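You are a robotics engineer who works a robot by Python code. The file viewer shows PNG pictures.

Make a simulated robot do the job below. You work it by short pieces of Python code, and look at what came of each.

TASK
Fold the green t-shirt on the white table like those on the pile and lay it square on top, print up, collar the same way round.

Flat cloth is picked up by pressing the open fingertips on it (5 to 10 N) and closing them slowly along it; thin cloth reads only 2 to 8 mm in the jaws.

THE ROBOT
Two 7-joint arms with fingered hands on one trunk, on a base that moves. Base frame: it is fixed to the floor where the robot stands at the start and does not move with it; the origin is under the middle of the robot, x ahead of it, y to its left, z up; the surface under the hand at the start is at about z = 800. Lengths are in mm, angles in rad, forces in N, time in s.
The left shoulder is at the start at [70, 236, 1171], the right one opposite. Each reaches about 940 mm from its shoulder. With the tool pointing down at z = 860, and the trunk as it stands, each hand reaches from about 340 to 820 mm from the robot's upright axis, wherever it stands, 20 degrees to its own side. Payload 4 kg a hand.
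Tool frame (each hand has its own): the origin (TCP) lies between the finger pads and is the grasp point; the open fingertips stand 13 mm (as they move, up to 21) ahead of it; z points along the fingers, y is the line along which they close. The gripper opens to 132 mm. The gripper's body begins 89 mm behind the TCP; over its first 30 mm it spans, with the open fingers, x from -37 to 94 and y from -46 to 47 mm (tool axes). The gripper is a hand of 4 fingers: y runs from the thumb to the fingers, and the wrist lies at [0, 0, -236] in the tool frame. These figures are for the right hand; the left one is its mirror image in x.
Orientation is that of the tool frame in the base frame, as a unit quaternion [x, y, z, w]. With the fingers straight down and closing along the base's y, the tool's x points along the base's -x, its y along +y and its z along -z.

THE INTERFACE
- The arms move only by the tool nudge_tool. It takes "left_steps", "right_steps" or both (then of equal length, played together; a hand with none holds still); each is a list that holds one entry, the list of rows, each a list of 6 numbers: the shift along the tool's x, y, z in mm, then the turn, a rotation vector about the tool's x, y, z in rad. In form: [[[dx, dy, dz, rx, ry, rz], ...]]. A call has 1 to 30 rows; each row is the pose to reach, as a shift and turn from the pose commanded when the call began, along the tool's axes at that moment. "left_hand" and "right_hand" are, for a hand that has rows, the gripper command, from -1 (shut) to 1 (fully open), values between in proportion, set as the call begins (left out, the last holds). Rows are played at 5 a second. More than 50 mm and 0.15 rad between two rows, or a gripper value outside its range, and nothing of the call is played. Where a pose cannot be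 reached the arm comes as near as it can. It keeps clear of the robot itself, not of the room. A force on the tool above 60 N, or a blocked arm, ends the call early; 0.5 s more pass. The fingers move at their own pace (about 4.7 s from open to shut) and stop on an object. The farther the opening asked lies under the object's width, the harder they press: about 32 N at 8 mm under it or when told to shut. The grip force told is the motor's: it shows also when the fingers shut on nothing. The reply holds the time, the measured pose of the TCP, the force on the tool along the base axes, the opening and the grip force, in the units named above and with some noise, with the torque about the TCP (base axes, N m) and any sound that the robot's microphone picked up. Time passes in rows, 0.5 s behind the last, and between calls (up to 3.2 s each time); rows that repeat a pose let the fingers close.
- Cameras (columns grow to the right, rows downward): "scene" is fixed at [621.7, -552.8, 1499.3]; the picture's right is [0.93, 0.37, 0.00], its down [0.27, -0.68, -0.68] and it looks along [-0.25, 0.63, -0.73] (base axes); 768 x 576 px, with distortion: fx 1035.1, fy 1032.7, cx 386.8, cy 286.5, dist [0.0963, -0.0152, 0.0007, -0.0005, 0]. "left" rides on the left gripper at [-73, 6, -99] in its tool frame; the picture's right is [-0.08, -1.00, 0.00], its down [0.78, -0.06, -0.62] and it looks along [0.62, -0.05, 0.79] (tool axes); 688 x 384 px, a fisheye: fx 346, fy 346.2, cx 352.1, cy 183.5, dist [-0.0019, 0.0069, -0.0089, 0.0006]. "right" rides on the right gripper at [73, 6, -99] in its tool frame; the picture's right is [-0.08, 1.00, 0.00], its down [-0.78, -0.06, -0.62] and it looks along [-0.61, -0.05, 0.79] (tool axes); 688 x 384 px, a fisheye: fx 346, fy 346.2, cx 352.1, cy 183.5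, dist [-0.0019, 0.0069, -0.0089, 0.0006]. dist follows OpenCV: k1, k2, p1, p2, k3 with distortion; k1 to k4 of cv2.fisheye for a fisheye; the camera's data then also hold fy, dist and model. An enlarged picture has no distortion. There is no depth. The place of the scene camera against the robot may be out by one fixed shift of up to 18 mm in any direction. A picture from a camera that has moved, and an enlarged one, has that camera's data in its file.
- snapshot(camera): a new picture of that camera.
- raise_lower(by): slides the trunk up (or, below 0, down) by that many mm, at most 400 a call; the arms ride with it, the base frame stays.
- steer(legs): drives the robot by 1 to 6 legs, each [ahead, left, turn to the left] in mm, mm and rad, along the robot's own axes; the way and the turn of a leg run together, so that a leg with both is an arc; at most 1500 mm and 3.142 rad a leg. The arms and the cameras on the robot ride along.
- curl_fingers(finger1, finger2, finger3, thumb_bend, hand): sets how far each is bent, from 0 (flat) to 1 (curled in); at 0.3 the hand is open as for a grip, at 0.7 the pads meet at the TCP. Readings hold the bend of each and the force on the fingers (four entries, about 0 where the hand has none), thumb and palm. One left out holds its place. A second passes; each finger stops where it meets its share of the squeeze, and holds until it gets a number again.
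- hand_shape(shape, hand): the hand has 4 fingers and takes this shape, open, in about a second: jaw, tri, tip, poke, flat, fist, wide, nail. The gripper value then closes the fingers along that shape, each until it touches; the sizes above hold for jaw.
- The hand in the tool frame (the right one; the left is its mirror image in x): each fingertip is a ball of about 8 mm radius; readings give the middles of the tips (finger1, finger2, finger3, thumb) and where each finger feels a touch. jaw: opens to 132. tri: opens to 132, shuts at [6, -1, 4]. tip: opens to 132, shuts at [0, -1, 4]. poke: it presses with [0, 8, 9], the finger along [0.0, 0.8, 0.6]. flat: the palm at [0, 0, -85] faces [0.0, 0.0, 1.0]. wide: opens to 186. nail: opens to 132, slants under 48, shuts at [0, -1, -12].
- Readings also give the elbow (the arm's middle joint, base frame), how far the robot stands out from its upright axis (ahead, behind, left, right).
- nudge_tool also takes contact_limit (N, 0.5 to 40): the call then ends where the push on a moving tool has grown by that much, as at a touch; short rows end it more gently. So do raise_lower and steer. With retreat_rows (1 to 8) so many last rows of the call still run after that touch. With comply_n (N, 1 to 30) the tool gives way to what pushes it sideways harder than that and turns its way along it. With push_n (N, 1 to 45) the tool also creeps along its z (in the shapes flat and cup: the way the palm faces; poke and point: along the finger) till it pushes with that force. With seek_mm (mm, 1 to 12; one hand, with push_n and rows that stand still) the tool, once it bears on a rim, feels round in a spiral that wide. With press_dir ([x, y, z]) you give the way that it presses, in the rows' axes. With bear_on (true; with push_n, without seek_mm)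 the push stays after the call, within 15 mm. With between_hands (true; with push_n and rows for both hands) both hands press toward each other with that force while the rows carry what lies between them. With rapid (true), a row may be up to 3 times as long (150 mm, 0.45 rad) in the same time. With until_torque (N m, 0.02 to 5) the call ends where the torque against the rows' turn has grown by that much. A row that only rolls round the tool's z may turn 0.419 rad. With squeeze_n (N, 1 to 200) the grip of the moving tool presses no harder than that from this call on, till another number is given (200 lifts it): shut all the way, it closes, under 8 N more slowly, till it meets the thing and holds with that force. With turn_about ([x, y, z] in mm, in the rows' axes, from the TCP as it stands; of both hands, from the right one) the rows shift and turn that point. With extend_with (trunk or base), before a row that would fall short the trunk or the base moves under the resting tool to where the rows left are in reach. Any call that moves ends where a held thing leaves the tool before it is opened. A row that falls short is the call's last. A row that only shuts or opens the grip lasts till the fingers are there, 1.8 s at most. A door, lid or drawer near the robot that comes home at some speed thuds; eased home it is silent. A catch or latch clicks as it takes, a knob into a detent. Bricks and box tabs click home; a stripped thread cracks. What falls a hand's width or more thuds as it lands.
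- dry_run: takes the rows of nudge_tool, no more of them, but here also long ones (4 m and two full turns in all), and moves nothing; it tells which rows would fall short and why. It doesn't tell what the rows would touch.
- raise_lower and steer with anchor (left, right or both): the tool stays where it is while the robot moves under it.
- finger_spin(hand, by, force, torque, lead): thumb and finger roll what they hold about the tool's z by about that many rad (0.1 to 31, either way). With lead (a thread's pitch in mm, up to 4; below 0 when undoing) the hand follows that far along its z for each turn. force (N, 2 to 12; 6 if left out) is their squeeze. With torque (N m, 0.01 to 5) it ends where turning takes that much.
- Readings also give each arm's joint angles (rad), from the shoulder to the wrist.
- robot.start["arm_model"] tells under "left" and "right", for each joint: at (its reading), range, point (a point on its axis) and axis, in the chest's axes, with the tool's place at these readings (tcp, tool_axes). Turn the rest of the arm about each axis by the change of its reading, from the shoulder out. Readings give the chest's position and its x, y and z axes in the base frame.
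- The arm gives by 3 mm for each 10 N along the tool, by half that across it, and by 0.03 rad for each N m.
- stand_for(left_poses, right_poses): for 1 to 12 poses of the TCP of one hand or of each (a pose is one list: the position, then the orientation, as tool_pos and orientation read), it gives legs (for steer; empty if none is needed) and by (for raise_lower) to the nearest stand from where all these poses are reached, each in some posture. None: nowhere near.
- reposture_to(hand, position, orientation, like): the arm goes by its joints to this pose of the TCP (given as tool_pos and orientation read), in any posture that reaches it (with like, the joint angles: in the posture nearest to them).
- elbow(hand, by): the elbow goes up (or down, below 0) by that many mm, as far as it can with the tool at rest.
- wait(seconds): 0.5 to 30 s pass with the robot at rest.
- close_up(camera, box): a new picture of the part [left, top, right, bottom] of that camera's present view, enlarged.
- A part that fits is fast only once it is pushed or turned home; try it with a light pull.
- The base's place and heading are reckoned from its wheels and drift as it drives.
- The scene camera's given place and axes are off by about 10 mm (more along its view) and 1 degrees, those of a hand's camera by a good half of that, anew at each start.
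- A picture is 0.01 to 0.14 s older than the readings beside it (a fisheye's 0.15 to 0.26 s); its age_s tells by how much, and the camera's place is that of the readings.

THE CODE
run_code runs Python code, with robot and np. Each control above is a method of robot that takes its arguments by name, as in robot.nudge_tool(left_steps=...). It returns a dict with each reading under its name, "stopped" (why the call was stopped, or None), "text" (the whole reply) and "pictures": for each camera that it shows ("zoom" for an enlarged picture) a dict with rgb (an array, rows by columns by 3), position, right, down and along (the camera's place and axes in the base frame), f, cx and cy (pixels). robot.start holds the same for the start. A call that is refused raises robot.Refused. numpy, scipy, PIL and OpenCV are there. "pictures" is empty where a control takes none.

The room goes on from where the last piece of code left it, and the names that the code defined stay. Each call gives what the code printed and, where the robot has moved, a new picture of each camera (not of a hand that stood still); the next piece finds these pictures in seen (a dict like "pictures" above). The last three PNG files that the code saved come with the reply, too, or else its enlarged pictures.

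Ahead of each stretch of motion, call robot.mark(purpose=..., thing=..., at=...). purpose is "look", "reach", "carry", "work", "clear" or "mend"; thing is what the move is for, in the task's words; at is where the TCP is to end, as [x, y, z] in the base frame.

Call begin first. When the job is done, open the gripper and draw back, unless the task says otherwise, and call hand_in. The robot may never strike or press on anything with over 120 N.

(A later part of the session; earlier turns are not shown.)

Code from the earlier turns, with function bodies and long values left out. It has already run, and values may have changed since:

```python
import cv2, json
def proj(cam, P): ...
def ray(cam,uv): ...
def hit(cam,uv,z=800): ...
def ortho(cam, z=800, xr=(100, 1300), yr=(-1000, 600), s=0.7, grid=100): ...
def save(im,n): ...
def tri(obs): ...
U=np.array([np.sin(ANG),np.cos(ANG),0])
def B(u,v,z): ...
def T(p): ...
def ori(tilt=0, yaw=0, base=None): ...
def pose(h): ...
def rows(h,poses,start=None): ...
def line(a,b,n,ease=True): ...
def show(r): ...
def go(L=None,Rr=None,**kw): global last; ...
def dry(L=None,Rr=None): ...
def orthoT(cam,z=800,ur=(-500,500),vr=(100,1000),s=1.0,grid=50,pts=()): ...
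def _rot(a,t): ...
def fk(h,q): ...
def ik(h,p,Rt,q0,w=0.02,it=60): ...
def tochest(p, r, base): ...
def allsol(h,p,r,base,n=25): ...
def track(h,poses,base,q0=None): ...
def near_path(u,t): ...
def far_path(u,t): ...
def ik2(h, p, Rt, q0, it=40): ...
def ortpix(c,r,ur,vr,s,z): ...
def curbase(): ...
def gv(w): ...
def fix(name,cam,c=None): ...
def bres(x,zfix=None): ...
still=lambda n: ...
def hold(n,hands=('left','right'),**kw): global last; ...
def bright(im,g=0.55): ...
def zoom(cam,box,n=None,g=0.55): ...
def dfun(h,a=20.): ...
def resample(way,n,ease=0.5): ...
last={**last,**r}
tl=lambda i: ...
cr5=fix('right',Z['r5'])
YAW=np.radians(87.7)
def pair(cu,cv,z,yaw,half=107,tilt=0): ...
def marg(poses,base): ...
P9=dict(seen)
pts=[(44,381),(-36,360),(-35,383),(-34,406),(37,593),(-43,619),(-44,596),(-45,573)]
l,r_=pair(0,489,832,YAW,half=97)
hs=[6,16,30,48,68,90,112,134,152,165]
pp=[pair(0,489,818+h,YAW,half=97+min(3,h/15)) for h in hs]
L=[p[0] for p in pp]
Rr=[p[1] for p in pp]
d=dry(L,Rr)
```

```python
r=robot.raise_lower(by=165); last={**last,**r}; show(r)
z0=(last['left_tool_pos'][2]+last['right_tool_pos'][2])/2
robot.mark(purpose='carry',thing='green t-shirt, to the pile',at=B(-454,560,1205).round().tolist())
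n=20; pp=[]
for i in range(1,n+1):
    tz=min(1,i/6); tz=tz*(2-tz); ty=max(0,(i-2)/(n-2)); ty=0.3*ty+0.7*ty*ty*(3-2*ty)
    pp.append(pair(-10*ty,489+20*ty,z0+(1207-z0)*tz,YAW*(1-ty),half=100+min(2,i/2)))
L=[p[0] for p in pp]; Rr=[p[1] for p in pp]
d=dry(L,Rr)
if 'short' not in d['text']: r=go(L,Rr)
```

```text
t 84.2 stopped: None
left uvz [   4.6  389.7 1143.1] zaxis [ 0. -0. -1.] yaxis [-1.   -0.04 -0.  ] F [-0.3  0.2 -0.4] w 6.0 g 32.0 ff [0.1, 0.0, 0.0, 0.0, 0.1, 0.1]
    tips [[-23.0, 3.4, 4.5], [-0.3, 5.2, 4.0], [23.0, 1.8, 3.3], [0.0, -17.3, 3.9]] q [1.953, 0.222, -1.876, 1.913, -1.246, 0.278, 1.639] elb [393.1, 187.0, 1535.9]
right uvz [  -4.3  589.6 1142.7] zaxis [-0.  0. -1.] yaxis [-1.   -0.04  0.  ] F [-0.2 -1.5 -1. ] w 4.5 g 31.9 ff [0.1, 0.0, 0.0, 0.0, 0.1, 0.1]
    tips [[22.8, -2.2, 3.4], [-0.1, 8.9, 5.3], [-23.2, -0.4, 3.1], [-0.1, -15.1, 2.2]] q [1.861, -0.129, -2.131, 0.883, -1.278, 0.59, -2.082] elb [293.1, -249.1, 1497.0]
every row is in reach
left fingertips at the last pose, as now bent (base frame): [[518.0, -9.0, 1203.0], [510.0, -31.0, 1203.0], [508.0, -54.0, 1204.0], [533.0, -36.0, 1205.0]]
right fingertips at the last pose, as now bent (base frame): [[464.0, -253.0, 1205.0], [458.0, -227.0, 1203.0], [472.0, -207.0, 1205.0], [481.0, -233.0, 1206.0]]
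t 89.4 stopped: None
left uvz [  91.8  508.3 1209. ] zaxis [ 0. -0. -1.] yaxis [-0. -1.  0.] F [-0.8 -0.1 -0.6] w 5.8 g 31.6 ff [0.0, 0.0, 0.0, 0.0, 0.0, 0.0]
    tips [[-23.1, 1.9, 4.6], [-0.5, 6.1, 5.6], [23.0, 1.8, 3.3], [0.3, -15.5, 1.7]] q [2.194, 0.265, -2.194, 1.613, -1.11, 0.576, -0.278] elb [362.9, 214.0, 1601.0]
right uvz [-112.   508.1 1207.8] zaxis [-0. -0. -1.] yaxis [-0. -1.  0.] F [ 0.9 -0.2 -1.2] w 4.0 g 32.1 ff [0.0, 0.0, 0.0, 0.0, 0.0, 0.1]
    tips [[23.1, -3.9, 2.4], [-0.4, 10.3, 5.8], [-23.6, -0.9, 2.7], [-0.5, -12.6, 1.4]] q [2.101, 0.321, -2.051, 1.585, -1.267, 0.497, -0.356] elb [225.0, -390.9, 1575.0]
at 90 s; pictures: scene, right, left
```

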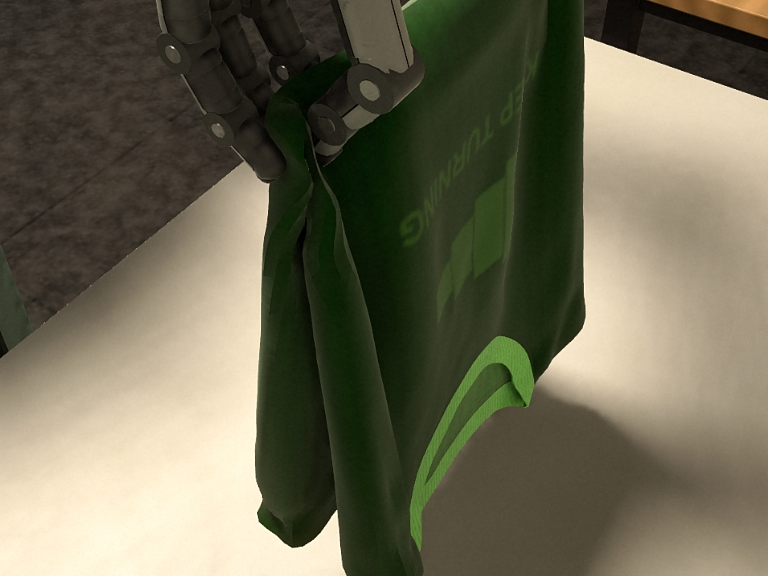

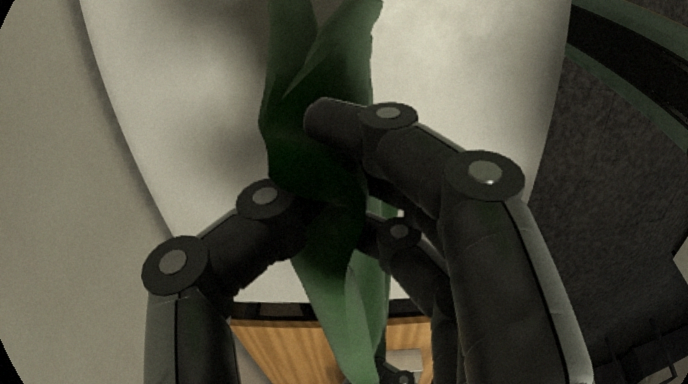

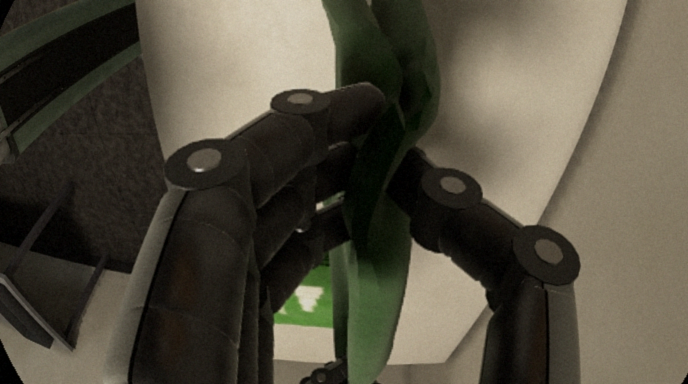

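```python
P10=dict(seen); c=fix('scene',P10['scene'])
for n,uv,uu in[('collar tip',(527,405),66),('shoulder L',(584,325),125),('hem R',(295,546),-135),('collar tip R',(418,545),-85)]:
    w=ray(c,uv); print(n,[T(c['position']+(x_-c['position']@U)/(w@U)*w).round().tolist() for x_ in(uu-10,uu,uu+10)])
```

```text
collar tip [[56.0, 572.0, 871.0], [66.0, 568.0, 857.0], [76.0, 564.0, 843.0]]
shoulder L [[115.0, 583.0, 911.0], [125.0, 579.0, 900.0], [135.0, 576.0, 888.0]]
hem R [[-145.0, 514.0, 908.0], [-135.0, 504.0, 884.0], [-125.0, 494.0, 859.0]]
collar tip R [[-95.0, 572.0, 893.0], [-85.0, 567.0, 872.0], [-75.0, 561.0, 851.0]]
at 90 s; pictures: none, as the robot has not moved
```

```python
r=robot.steer(legs=[[0,-546,0]]); last={**last,**r}; show(r); print(r['robot x, y, heading'],T([*r['robot x, y, heading'][:2],0]))
```

```text
t 97.2 stopped: None
left uvz [-460.1  513.5 1208.4] zaxis [ 0. -0. -1.] yaxis [ 0.01 -1.    0.  ] F [-0.8 -0.5 -0.4] w 5.8 g 32.2 ff [0.0, 0.0, 0.1, 0.0, 0.0, 0.0]
    tips [[-23.1, 1.9, 4.6], [-0.5, 6.1, 5.6], [23.0, 1.8, 3.3], [0.3, -15.5, 1.7]] q [2.194, 0.265, -2.194, 1.613, -1.112, 0.576, -0.278] elb [238.1, -323.0, 1600.8]
right uvz [-663.9  510.7 1208.2] zaxis [-0.   -0.01 -1.  ] yaxis [ 0.01 -1.    0.01] F [ 1.2 -0.5 -0.8] w 4.0 g 32.1 ff [0.0, 0.1, 0.0, 0.0, 0.0, 0.0]
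    tips [[23.1, -3.9, 2.4], [-0.4, 10.3, 5.8], [-23.6, -0.9, 2.7], [-0.5, -12.6, 1.4]] q [2.101, 0.323, -2.051, 1.587, -1.267, 0.497, -0.356] elb [94.0, -927.2, 1575.0]
[-189.2, -525.8, -0.252] [-555.75293455  -58.31771376    0.        ]
at 97 s; pictures: scene, right, left
```

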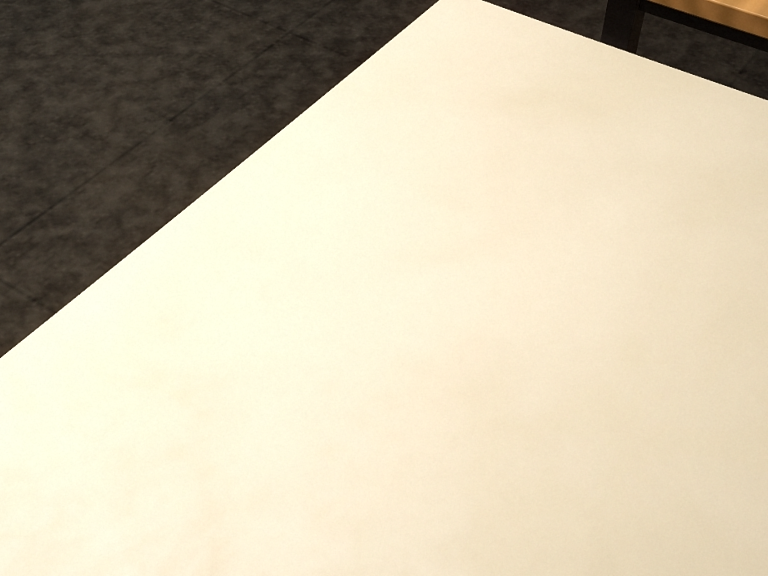

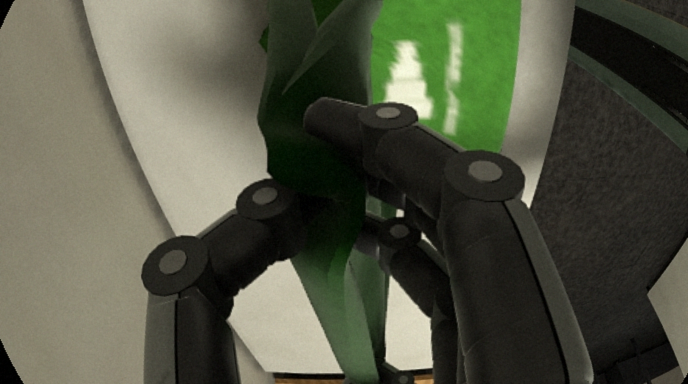

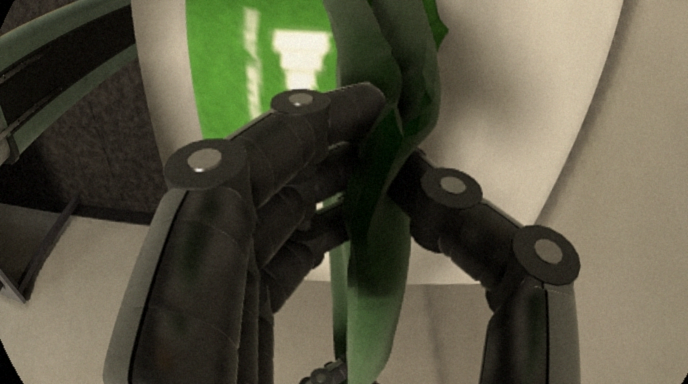

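```python
P11=dict(seen)
zr=zoom('right',[240,0,560,150]); zl=zoom('left',[150,0,480,150])
kw=dict(z=847,ur=(-780,-330),vr=(230,700),s=1.5)
save(orthoT(fix('right',zr),**kw),'a.png'); save(orthoT(fix('left',zl),**kw),'b.png'); save(orthoT(cr5,**kw),'c.png')
```

```text
at 99 s; pictures: a.png, b.png, c.png
```

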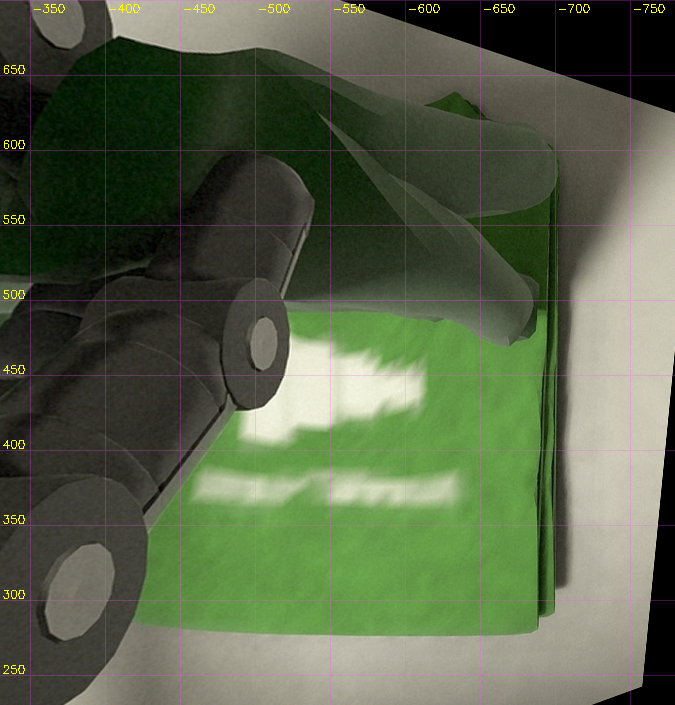

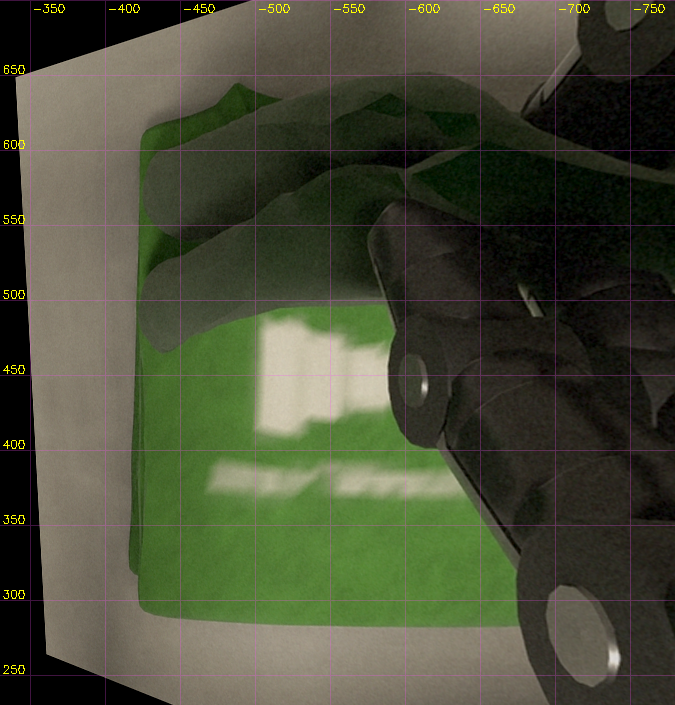

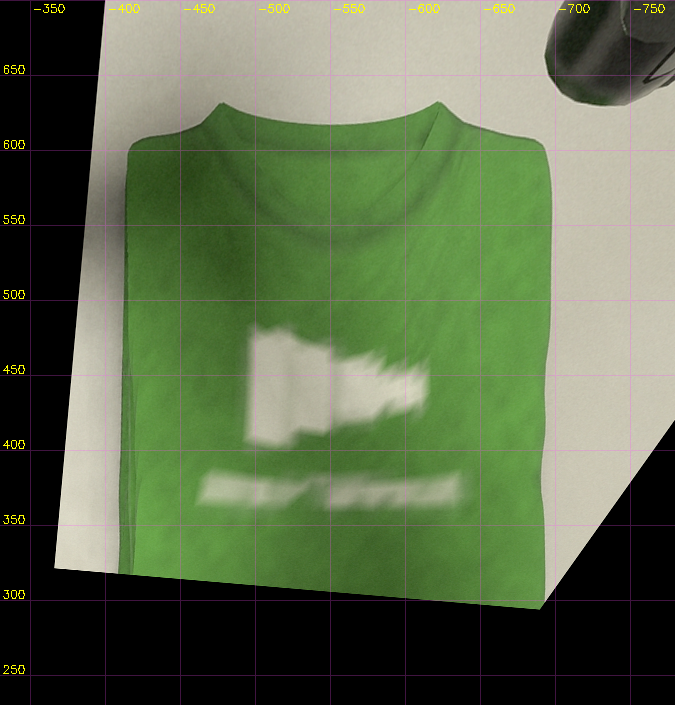

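```python
# move the earlier scene camera along with the right hand, to pair it with the present hand picture
c0=P10['right']; c1=P11['right']
M0=np.stack([c0['right'],c0['down'],c0['along']],1); M1=np.stack([c1['right'],c1['down'],c1['along']],1); dR=M1@M0.T
cs=fix('scene',P10['scene']); cs2=dict(cs); cs2['position']=dR@(cs['position']-c0['position'])+c1['position']
for k in('right','down','along'): cs2[k]=dR@cs[k]
czr=fix('right',zr)
for uvs,(u,v) in[((258,515),(-671,470)),((295,546),(-688,505))]:
    q,e=tri([(cs2,uvs),(czr,proj(czr,B(u,v,847)))]); print('hem corner',T(q).round(),np.round(e,1))
PY=-0.012
def lay(v,z,t,half=102): return pair(-556+(v-450)*PY,v,z,PY,half=half,tilt=t)
wayA=resample([(512,1208,0),(600,1210,0.08),(660,1200,0.14),(676,1178,0.16),(672,1158,0.17)],11)
wayB=resample([(672,1158,0.17),(634,1146,0.19),(592,1122,0.21),(550,1092,0.23),(505,1052,0.26),(458,1009,0.29),(410,964,0.32),(366,924,0.34),(331,899,0.35),(308,888,0.35)],24)
pp=[lay(*w) for w in wayA]+[lay(*w) for w in wayB[1::2]]
dry([p[0] for p in pp],[p[1] for p in pp]);
```

```text
hem corner [-678.  470.  874.] [3.3 3.3]
hem corner [-691.  506.  885.] [1.6 1.6]
every row is in reach
left fingertips at the last pose, as now bent (base frame): [[197.0, -492.0, 883.0], [189.0, -513.0, 880.0], [186.0, -536.0, 883.0], [207.0, -518.0, 891.0]]
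right fingertips at the last pose, as now bent (base frame): [[141.0, -735.0, 886.0], [135.0, -709.0, 878.0], [150.0, -689.0, 885.0], [155.0, -714.0, 890.0]]
at 99 s; pictures: scene
```

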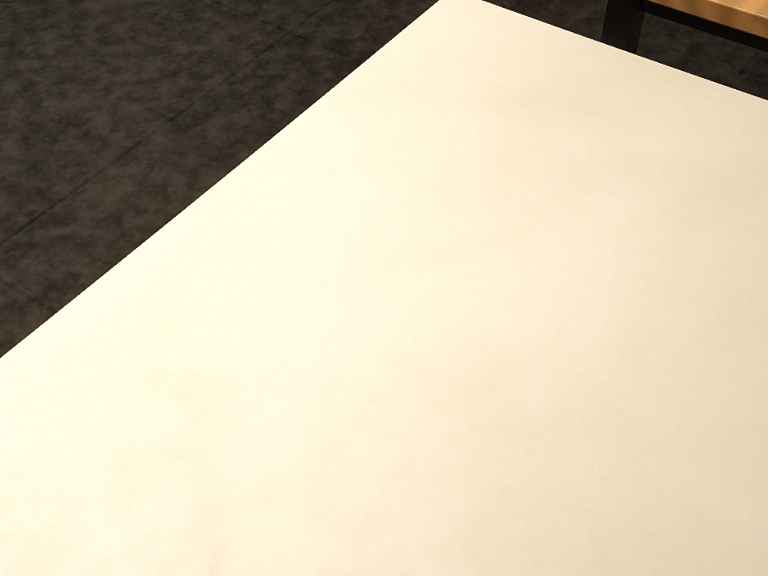

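```python
robot.mark(purpose='carry',thing='green t-shirt, lay it on the pile',at=B(-452,308,888).round().tolist())
way=[(512,1208,0),(600,1211,0.08),(660,1202,0.14),(677,1180,0.16),(670,1158,0.17),(634,1146,0.19),(592,1122,0.21),(550,1092,0.23),(505,1052,0.26)]
Wa=resample(way,28,ease=0.4)
pp=[lay(*w) for w in Wa]
L=[p[0] for p in pp]; Rr=[p[1] for p in pp]
d=dry(L,Rr)
if 'short' not in d['text']: r=go(L,Rr)
```

```text
every row is in reach
left fingertips at the last pose, as now bent (base frame): [[388.0, -541.0, 1048.0], [379.0, -562.0, 1045.0], [376.0, -586.0, 1048.0], [398.0, -567.0, 1054.0]]
right fingertips at the last pose, as now bent (base frame): [[332.0, -784.0, 1050.0], [325.0, -759.0, 1043.0], [340.0, -739.0, 1049.0], [345.0, -764.0, 1053.0]]
t 105.6 stopped: None
left uvz [-456.7  505.6 1052.4] zaxis [-0.    0.25 -0.97] yaxis [ 0.01 -0.97 -0.25] F [-0.8  0.1 -1. ] w 5.5 g 31.9 ff [0.0, 0.0, 0.0, 0.0, 0.0, 0.0]
    tips [[-22.9, 0.8, 3.6], [-0.5, 6.1, 5.6], [23.0, 1.8, 3.3], [-0.5, -15.1, 2.4]] q [1.845, 0.386, -2.131, 1.833, -1.025, -0.126, -0.166] elb [282.1, -294.0, 1490.0]
right uvz [-659.4  504.5 1051.8] zaxis [ 0.    0.25 -0.97] yaxis [ 0.01 -0.97 -0.25] F [ 0.5 -0.3 -0.2] w 4.0 g 32.0 ff [0.0, 0.0, 0.0, 0.1, 0.1, 0.0]
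    tips [[23.0, -4.6, 1.8], [-0.4, 10.3, 5.8], [-23.6, -0.9, 2.7], [-0.5, -12.6, 1.4]] q [1.822, 0.382, -2.101, 1.819, -1.047, -0.134, -0.166] elb [115.0, -954.0, 1483.8]
at 106 s; pictures: scene, right, left
```

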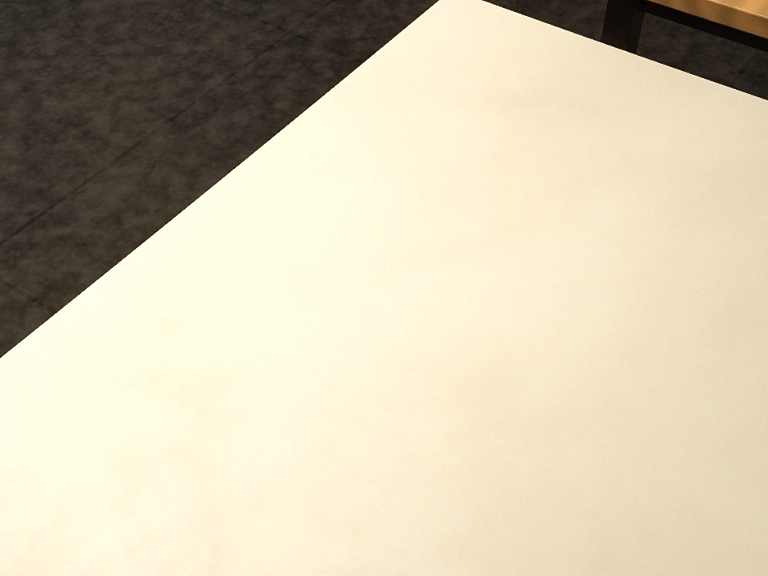

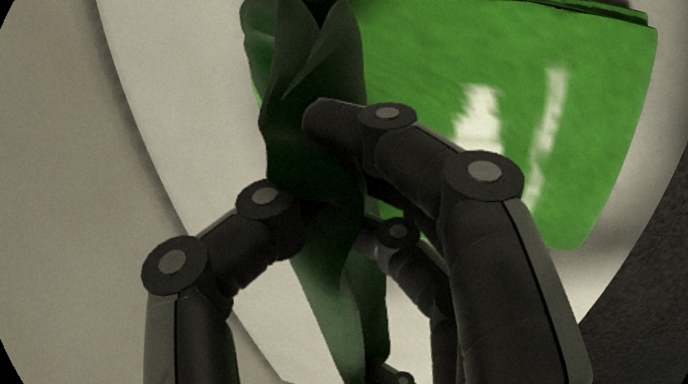

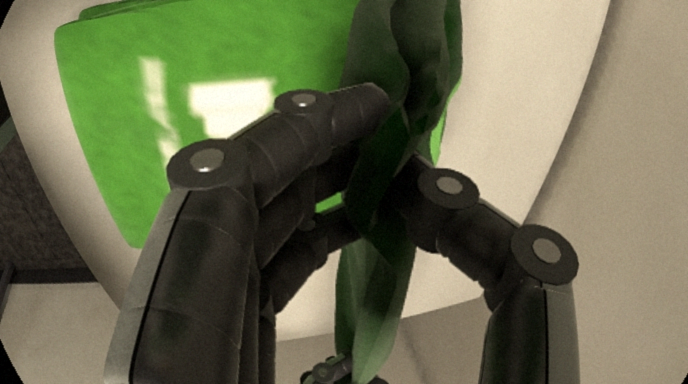

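```python
zr=zoom('right',[200,0,420,60],'a.png',0.45); zl=zoom('left',[300,0,520,60],'b.png',0.45)
```

```text
at 106 s; pictures: a.png, b.png
```

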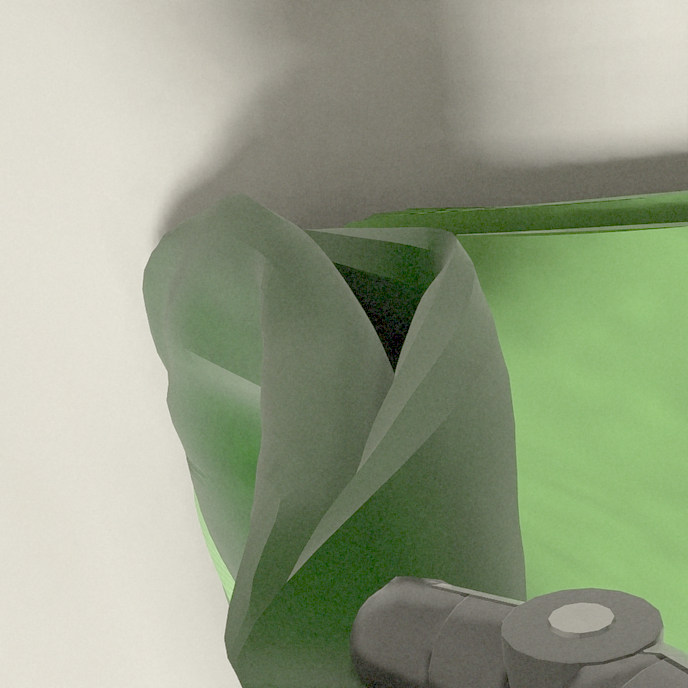

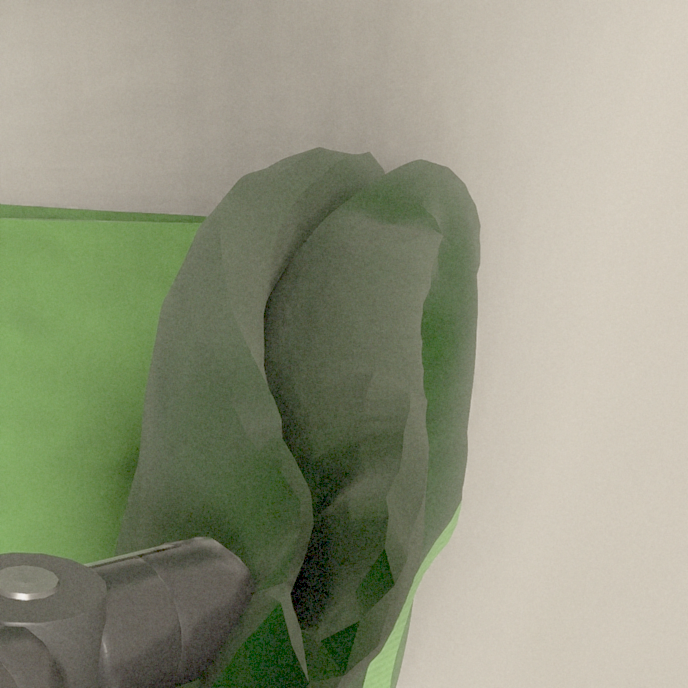

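```python
czr=fix('right',zr); czl=fix('left',zl)
for n,c,uv in[('L hem',czl,(320,149)),('L hem end',czl,(370,153)),('L top',czl,(420,161)),('L pile',czl,(200,222)),('R top',czr,(235,196)),('R hem',czr,(450,231)),('R pile',czr,(500,233))]:
    print(n,[T(hit(c,uv,z)).round().tolist() for z in(830,848,870,900)])
```

```text
L hem [[-403.0, 613.0, 830.0], [-403.0, 605.0, 848.0], [-402.0, 595.0, 870.0], [-400.0, 582.0, 900.0]]
L hem end [[-404.0, 629.0, 830.0], [-403.0, 620.0, 848.0], [-402.0, 610.0, 870.0], [-400.0, 595.0, 900.0]]
L top [[-405.0, 647.0, 830.0], [-404.0, 637.0, 848.0], [-403.0, 625.0, 870.0], [-402.0, 608.0, 900.0]]
L pile [[-423.0, 577.0, 830.0], [-421.0, 571.0, 848.0], [-418.0, 564.0, 870.0], [-415.0, 554.0, 900.0]]
R top [[-710.0, 638.0, 830.0], [-711.0, 628.0, 848.0], [-713.0, 617.0, 870.0], [-715.0, 601.0, 900.0]]
R hem [[-696.0, 570.0, 830.0], [-698.0, 564.0, 848.0], [-700.0, 557.0, 870.0], [-704.0, 548.0, 900.0]]
R pile [[-694.0, 554.0, 830.0], [-696.0, 550.0, 848.0], [-699.0, 544.0, 870.0], [-703.0, 536.0, 900.0]]
at 106 s; pictures: none, as the robot has not moved
```

```python
Wb=resample([(505,1052,0.26),(458,1009,0.29),(410,964,0.32),(366,924,0.34),(331,900,0.35),(308,890,0.35)],16)
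pp=[lay(*w) for w in Wb]
L=[p[0] for p in pp]; Rr=[p[1] for p in pp]
d=dry(L,Rr)
if 'short' not in d['text']: r=go(L,Rr)
```

```text
every row is in reach
left fingertips at the last pose, as now bent (base frame): [[201.0, -491.0, 885.0], [189.0, -512.0, 881.0], [192.0, -536.0, 888.0], [206.0, -516.0, 893.0]]
right fingertips at the last pose, as now bent (base frame): [[141.0, -734.0, 888.0], [135.0, -709.0, 880.0], [150.0, -689.0, 886.0], [155.0, -714.0, 891.0]]
t 110.0 stopped: None
left uvz [-452.1  309.7  889.2] zaxis [ 0.    0.35 -0.94] yaxis [ 0.01 -0.94 -0.35] F [-1.4  1.  -0.8] w 3.8 g 32.1 ff [0.0, 0.0, 0.0, 0.0, 0.1, 0.0]
    tips [[-23.1, -0.3, 3.9], [0.1, 7.8, 5.9], [22.9, -4.3, 2.0], [0.2, -12.7, 0.8]] q [1.344, 0.332, -2.224, 2.108, -1.094, -0.894, 0.175] elb [277.9, -310.0, 1322.2]
right uvz [-655.9  307.4  889.1] zaxis [-0.    0.35 -0.94] yaxis [ 0.01 -0.94 -0.35] F [1.9 0.3 0.7] w 4.0 g 31.7 ff [0.0, 0.0, 0.1, 0.0, 0.0, 0.1]
    tips [[23.0, -4.6, 1.8], [-0.4, 10.3, 5.8], [-23.6, -0.9, 2.7], [-0.1, -13.4, 1.1]] q [1.34, 0.304, -2.218, 2.096, -1.108, -0.89, 0.197] elb [121.1, -930.1, 1320.1]
at 110 s; pictures: scene, right, left
```

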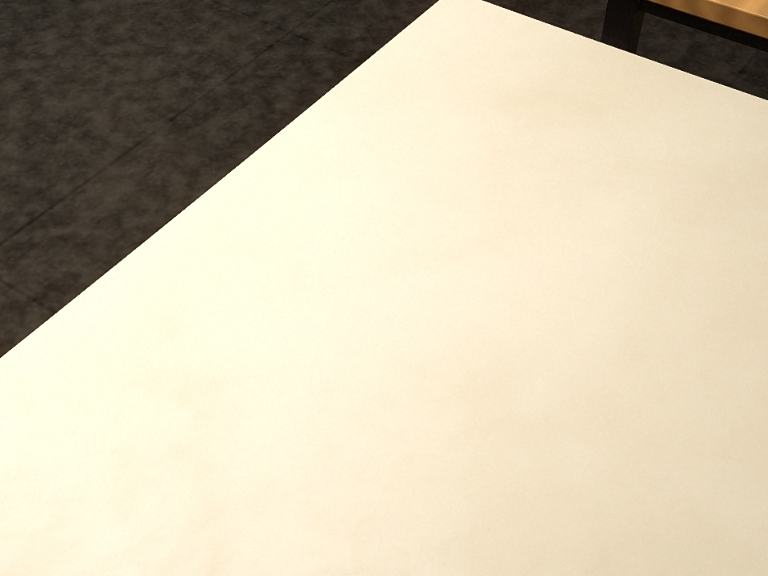

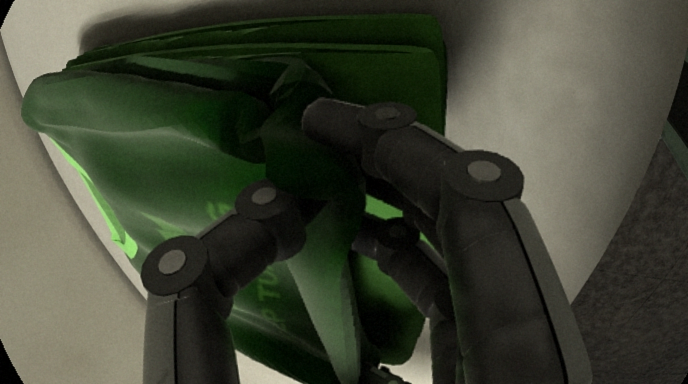

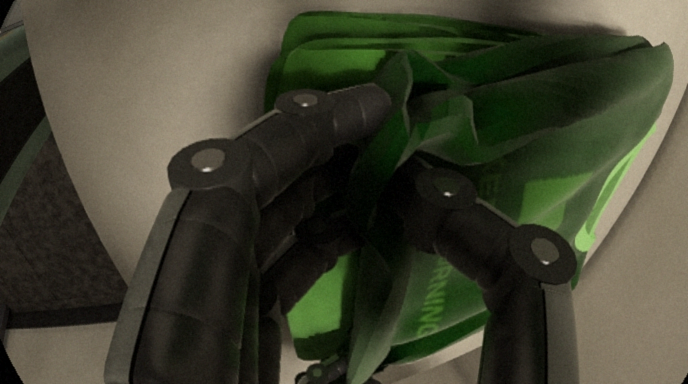

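```python
P12=dict(seen)
cr=fix('right',P12['right']); cl=fix('left',P12['left'])
print('left collar tip',[ (T(q).round(),np.round(e,1)) for q,e in [tri([(cr,(133,256)),(cl,(655,126))])]])
print('right collar tip',[ (T(q).round(),np.round(e,1)) for q,e in [tri([(cr,(42,133)),(cl,(586,248))])]])
print('pile near R',T(hit(cr,(440,52),848)).round(),'near mid',T(hit(cr,(443,130),848)).round(),'near L',T(hit(cl,(283,55),848)).round())
zr=zoom('right',[10,20,300,280],'a.png',0.5); zl=zoom('left',[400,10,688,280],'b.png',0.5)
kw=dict(z=872,ur=(-780,-330),vr=(230,700),s=1.2)
save(np.hstack([orthoT(cl,**kw),orthoT(cr,**kw)]),'c.png')
```

```text
left collar tip [(array([-473.,  615.,  871.]), array([4.3, 4.3]))]
right collar tip [(array([-650.,  633.,  875.]), array([4.9, 4.9]))]
pile near R [-689.  285.  848.] near mid [-655.  283.  848.] near L [-425.  294.  848.]
at 110 s; pictures: a.png, b.png, c.png
```

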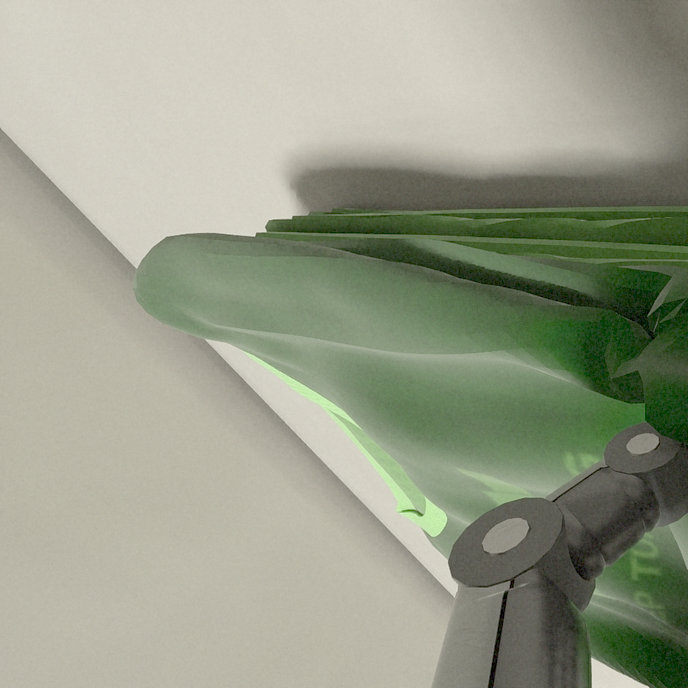

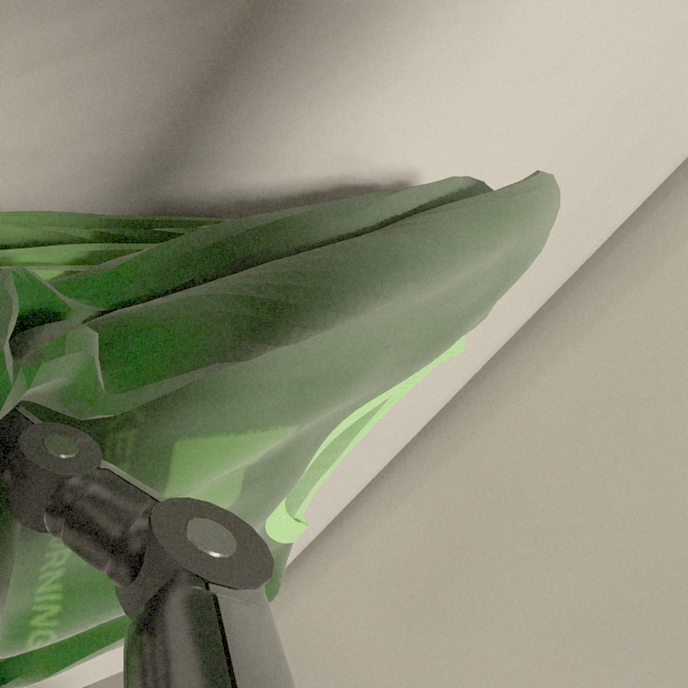

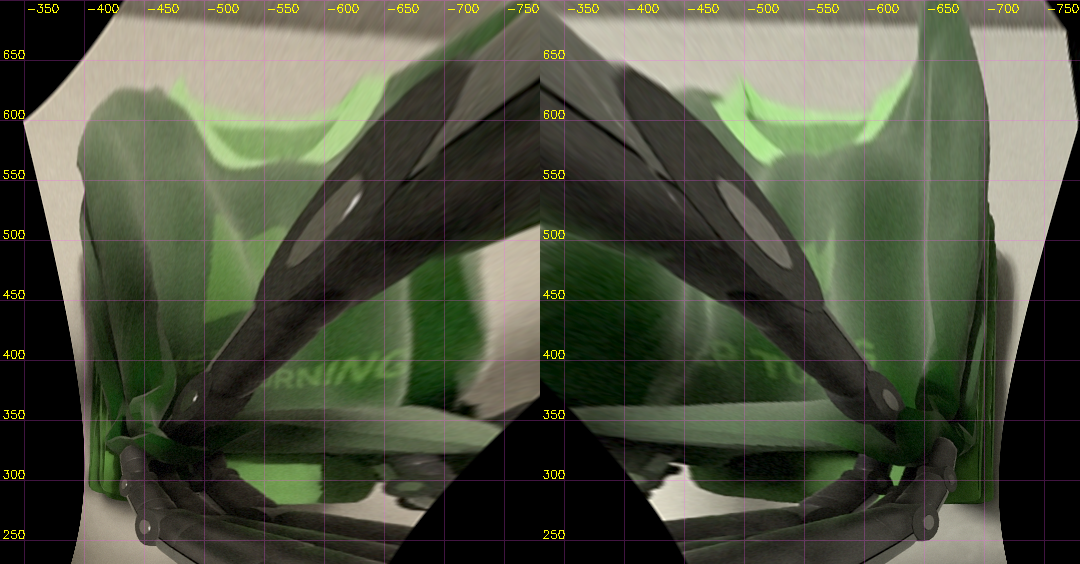

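```python
robot.mark(purpose='clear',thing='green t-shirt on the pile',at=B(-440,330,1040).round().tolist())
seq=[(307,887,.35,102),(304,885,.35,101.5),(301,885,.35,101),(297,885,.35,101),(293,886,.35,101),(289,888,.35,101),(285,891,.35,101),(282,896,.35,101),(279,906,.34,101),(278,921,.32,102),(280,941,.29,104),(286,965,.25,108),(296,990,.21,113),(310,1013,.17,119),(324,1031,.14,124),(334,1041,.12,127)]
pp=[lay(v,z,t,hf) for v,z,t,hf in seq]
L=[p[0] for p in pp]; Rr=[p[1] for p in pp]
d=dry(L,Rr)
if 'short' not in d['text']: r=go(L,Rr,left_hand=gv(90),right_hand=gv(90))
```

```text
every row is in reach
left fingertips at the last pose, as now bent (base frame): [[231.0, -473.0, 1037.0], [219.0, -493.0, 1034.0], [223.0, -518.0, 1039.0], [237.0, -498.0, 1041.0]]
right fingertips at the last pose, as now bent (base frame): [[159.0, -765.0, 1039.0], [151.0, -739.0, 1034.0], [168.0, -720.0, 1038.0], [174.0, -745.0, 1040.0]]
t 114.6 stopped: None
left uvz [-426.2  336.4 1040.6] zaxis [-0.    0.12 -0.99] yaxis [ 0.01 -0.99 -0.12] F [-0.4 -0.2 -0.4] w 89.5 g 0.2 ff [0.0, 0.0, 0.1, 0.0, 0.0, 0.1]
    tips [[-22.9, 52.7, 5.5], [-0.3, 52.3, 5.0], [22.2, 53.2, 5.0], [0.5, -55.1, 4.1]] q [1.742, 0.553, -2.011, 2.3, -1.225, -0.239, 0.122] elb [280.0, -238.9, 1455.9]
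right uvz [-682.3  332.1 1041. ] zaxis [ 0.    0.12 -0.99] yaxis [ 0.01 -0.99 -0.12] F [ 0.5  0.1 -0.1] w 89.5 g 0.1 ff [0.1, 0.1, 0.0, 0.0, 0.0, 0.1]
    tips [[23.2, 53.3, 4.3], [0.2, 52.7, 6.2], [-22.5, 53.2, 5.1], [-0.6, -55.7, 3.5]] q [1.731, 0.522, -1.995, 2.295, -1.237, -0.237, 0.159] elb [91.9, -993.1, 1454.0]
at 115 s; pictures: scene, right, left
```

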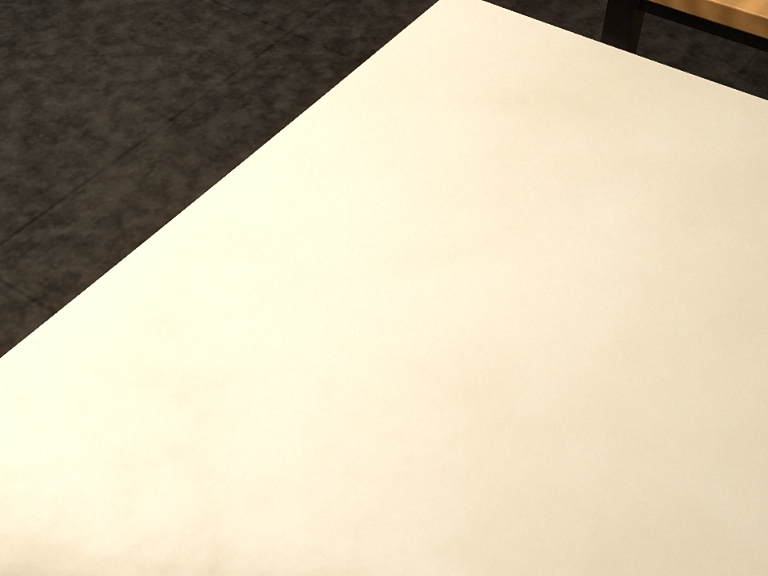

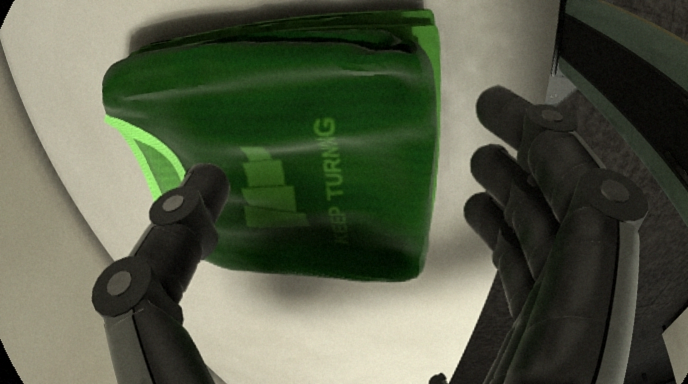

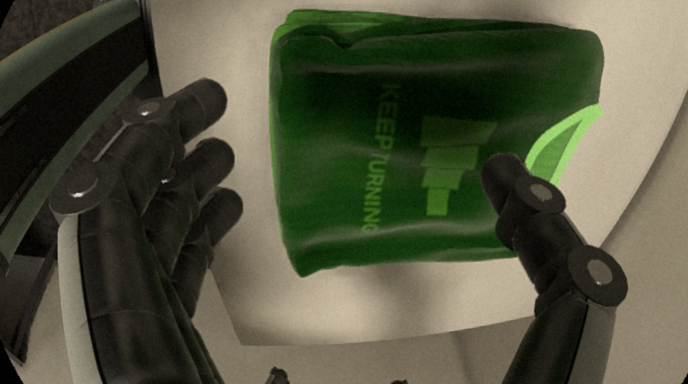

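```python
P13=dict(seen)
cr=fix('right',P13['right']); cl=fix('left',P13['left'])
zr=zoom('right',[90,0,460,290],'a.png',0.55); zl=zoom('left',[255,0,620,290],'b.png',0.55)
kw=dict(z=872,ur=(-780,-330),vr=(230,700),s=1.2,pts=[(-423,286),(-690,283),(-424,615),(-697,612),(-488,642),(-634,639)])
save(np.hstack([orthoT(fix('left',zl),**kw),orthoT(fix('right',zr),**kw)]),'c.png')
for n,a,b_ in[('G',(327,127),(371,224)),('K',(340,240),(388,88)),('blk TL',(247,229),(497,121)),('blk BL',(305,224),(421,118)),('small TR',(241,147),(447,214)),('small BR',(267,146),(427,215))]:
    q,e=tri([(cr,a),(cl,b_)]); print(n,T(q).round(),np.round(e,1))
```

```text
G [-615.  381.  884.] [1.8 1.8]
K [-467.  387.  877.] [1.2 1.2]
blk TL [-491.  491.  886.] [0.9 0.9]
blk BL [-495.  421.  879.] [2.6 2.6]
small TR [-602.  463.  889.] [0.8 0.8]
small BR [-601.  438.  889.] [2.3 2.3]
at 115 s; pictures: a.png, b.png, c.png
```

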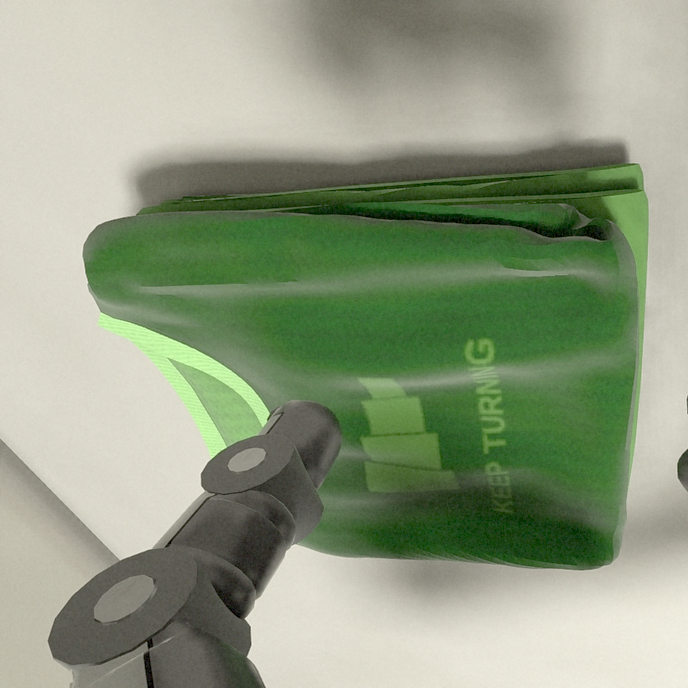

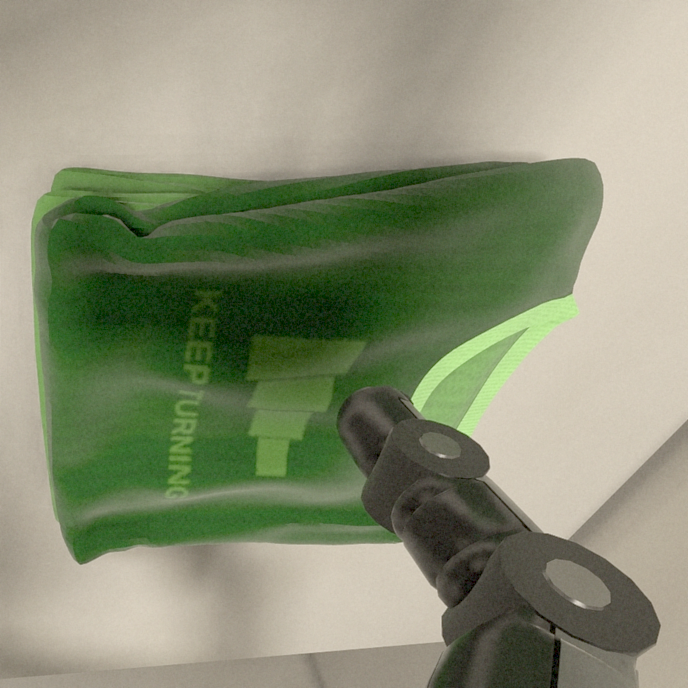

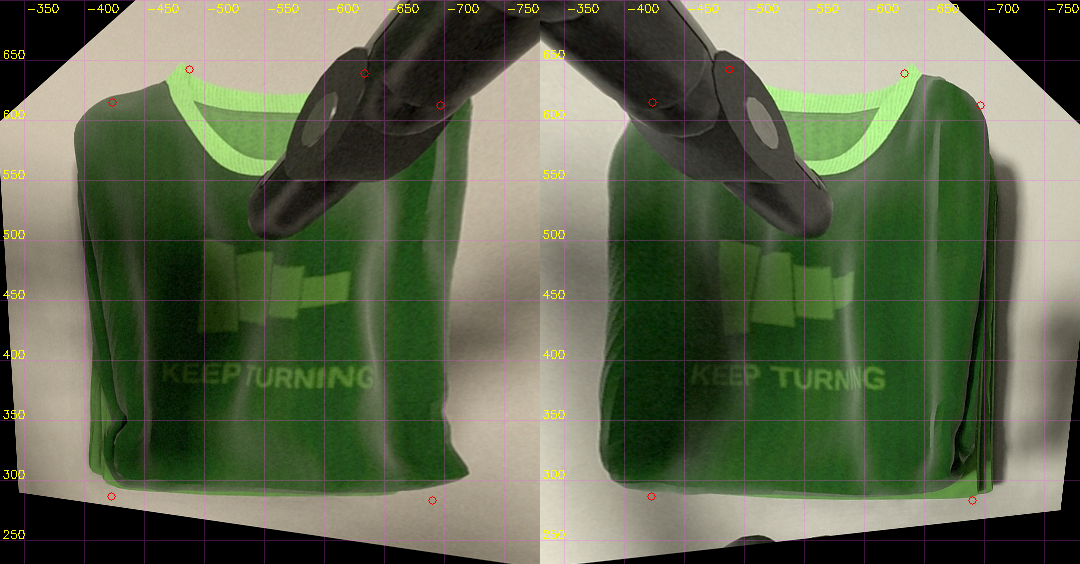

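```python
zoom('right',[90,0,290,130],'a.png',0.45); zoom('left',[440,0,630,150],'b.png',0.45)
s2=robot.snapshot(camera='right')['pictures']['right']
print('change since release',np.abs(cv2.GaussianBlur(s2['rgb'],(7,7),0).astype(float)-cv2.GaussianBlur(P13['right']['rgb'],(7,7),0))[0:290,90:460].mean())
save(bright(s2['rgb'],0.6),'c.png')
```

```text
change since release 7.606036036036036
at 115 s; pictures: a.png, b.png, c.png
```

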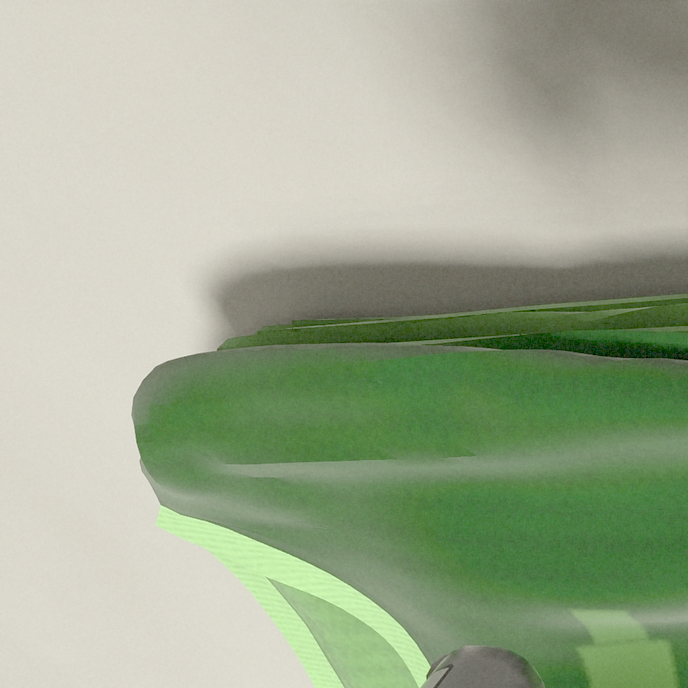

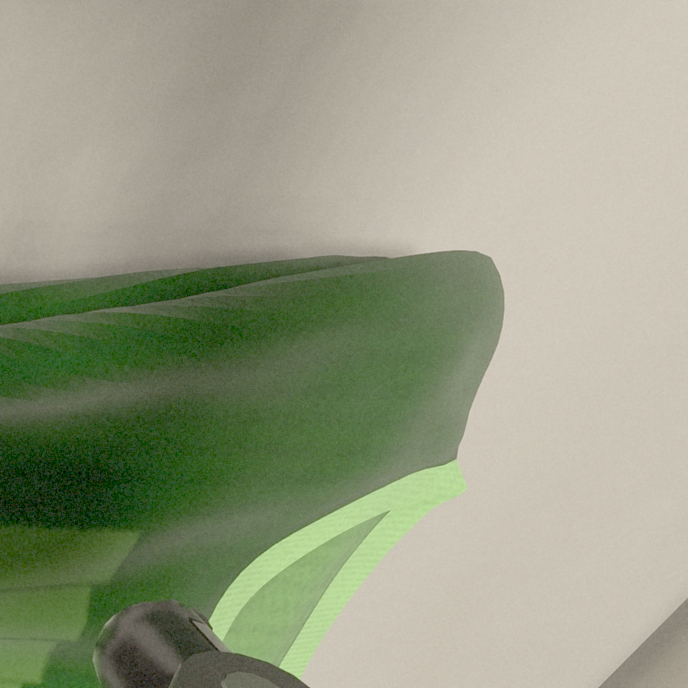

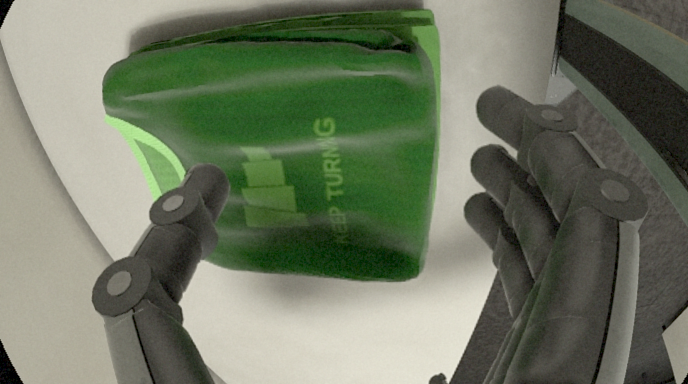

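Request:
hand_in()

```text
Handed in.
```

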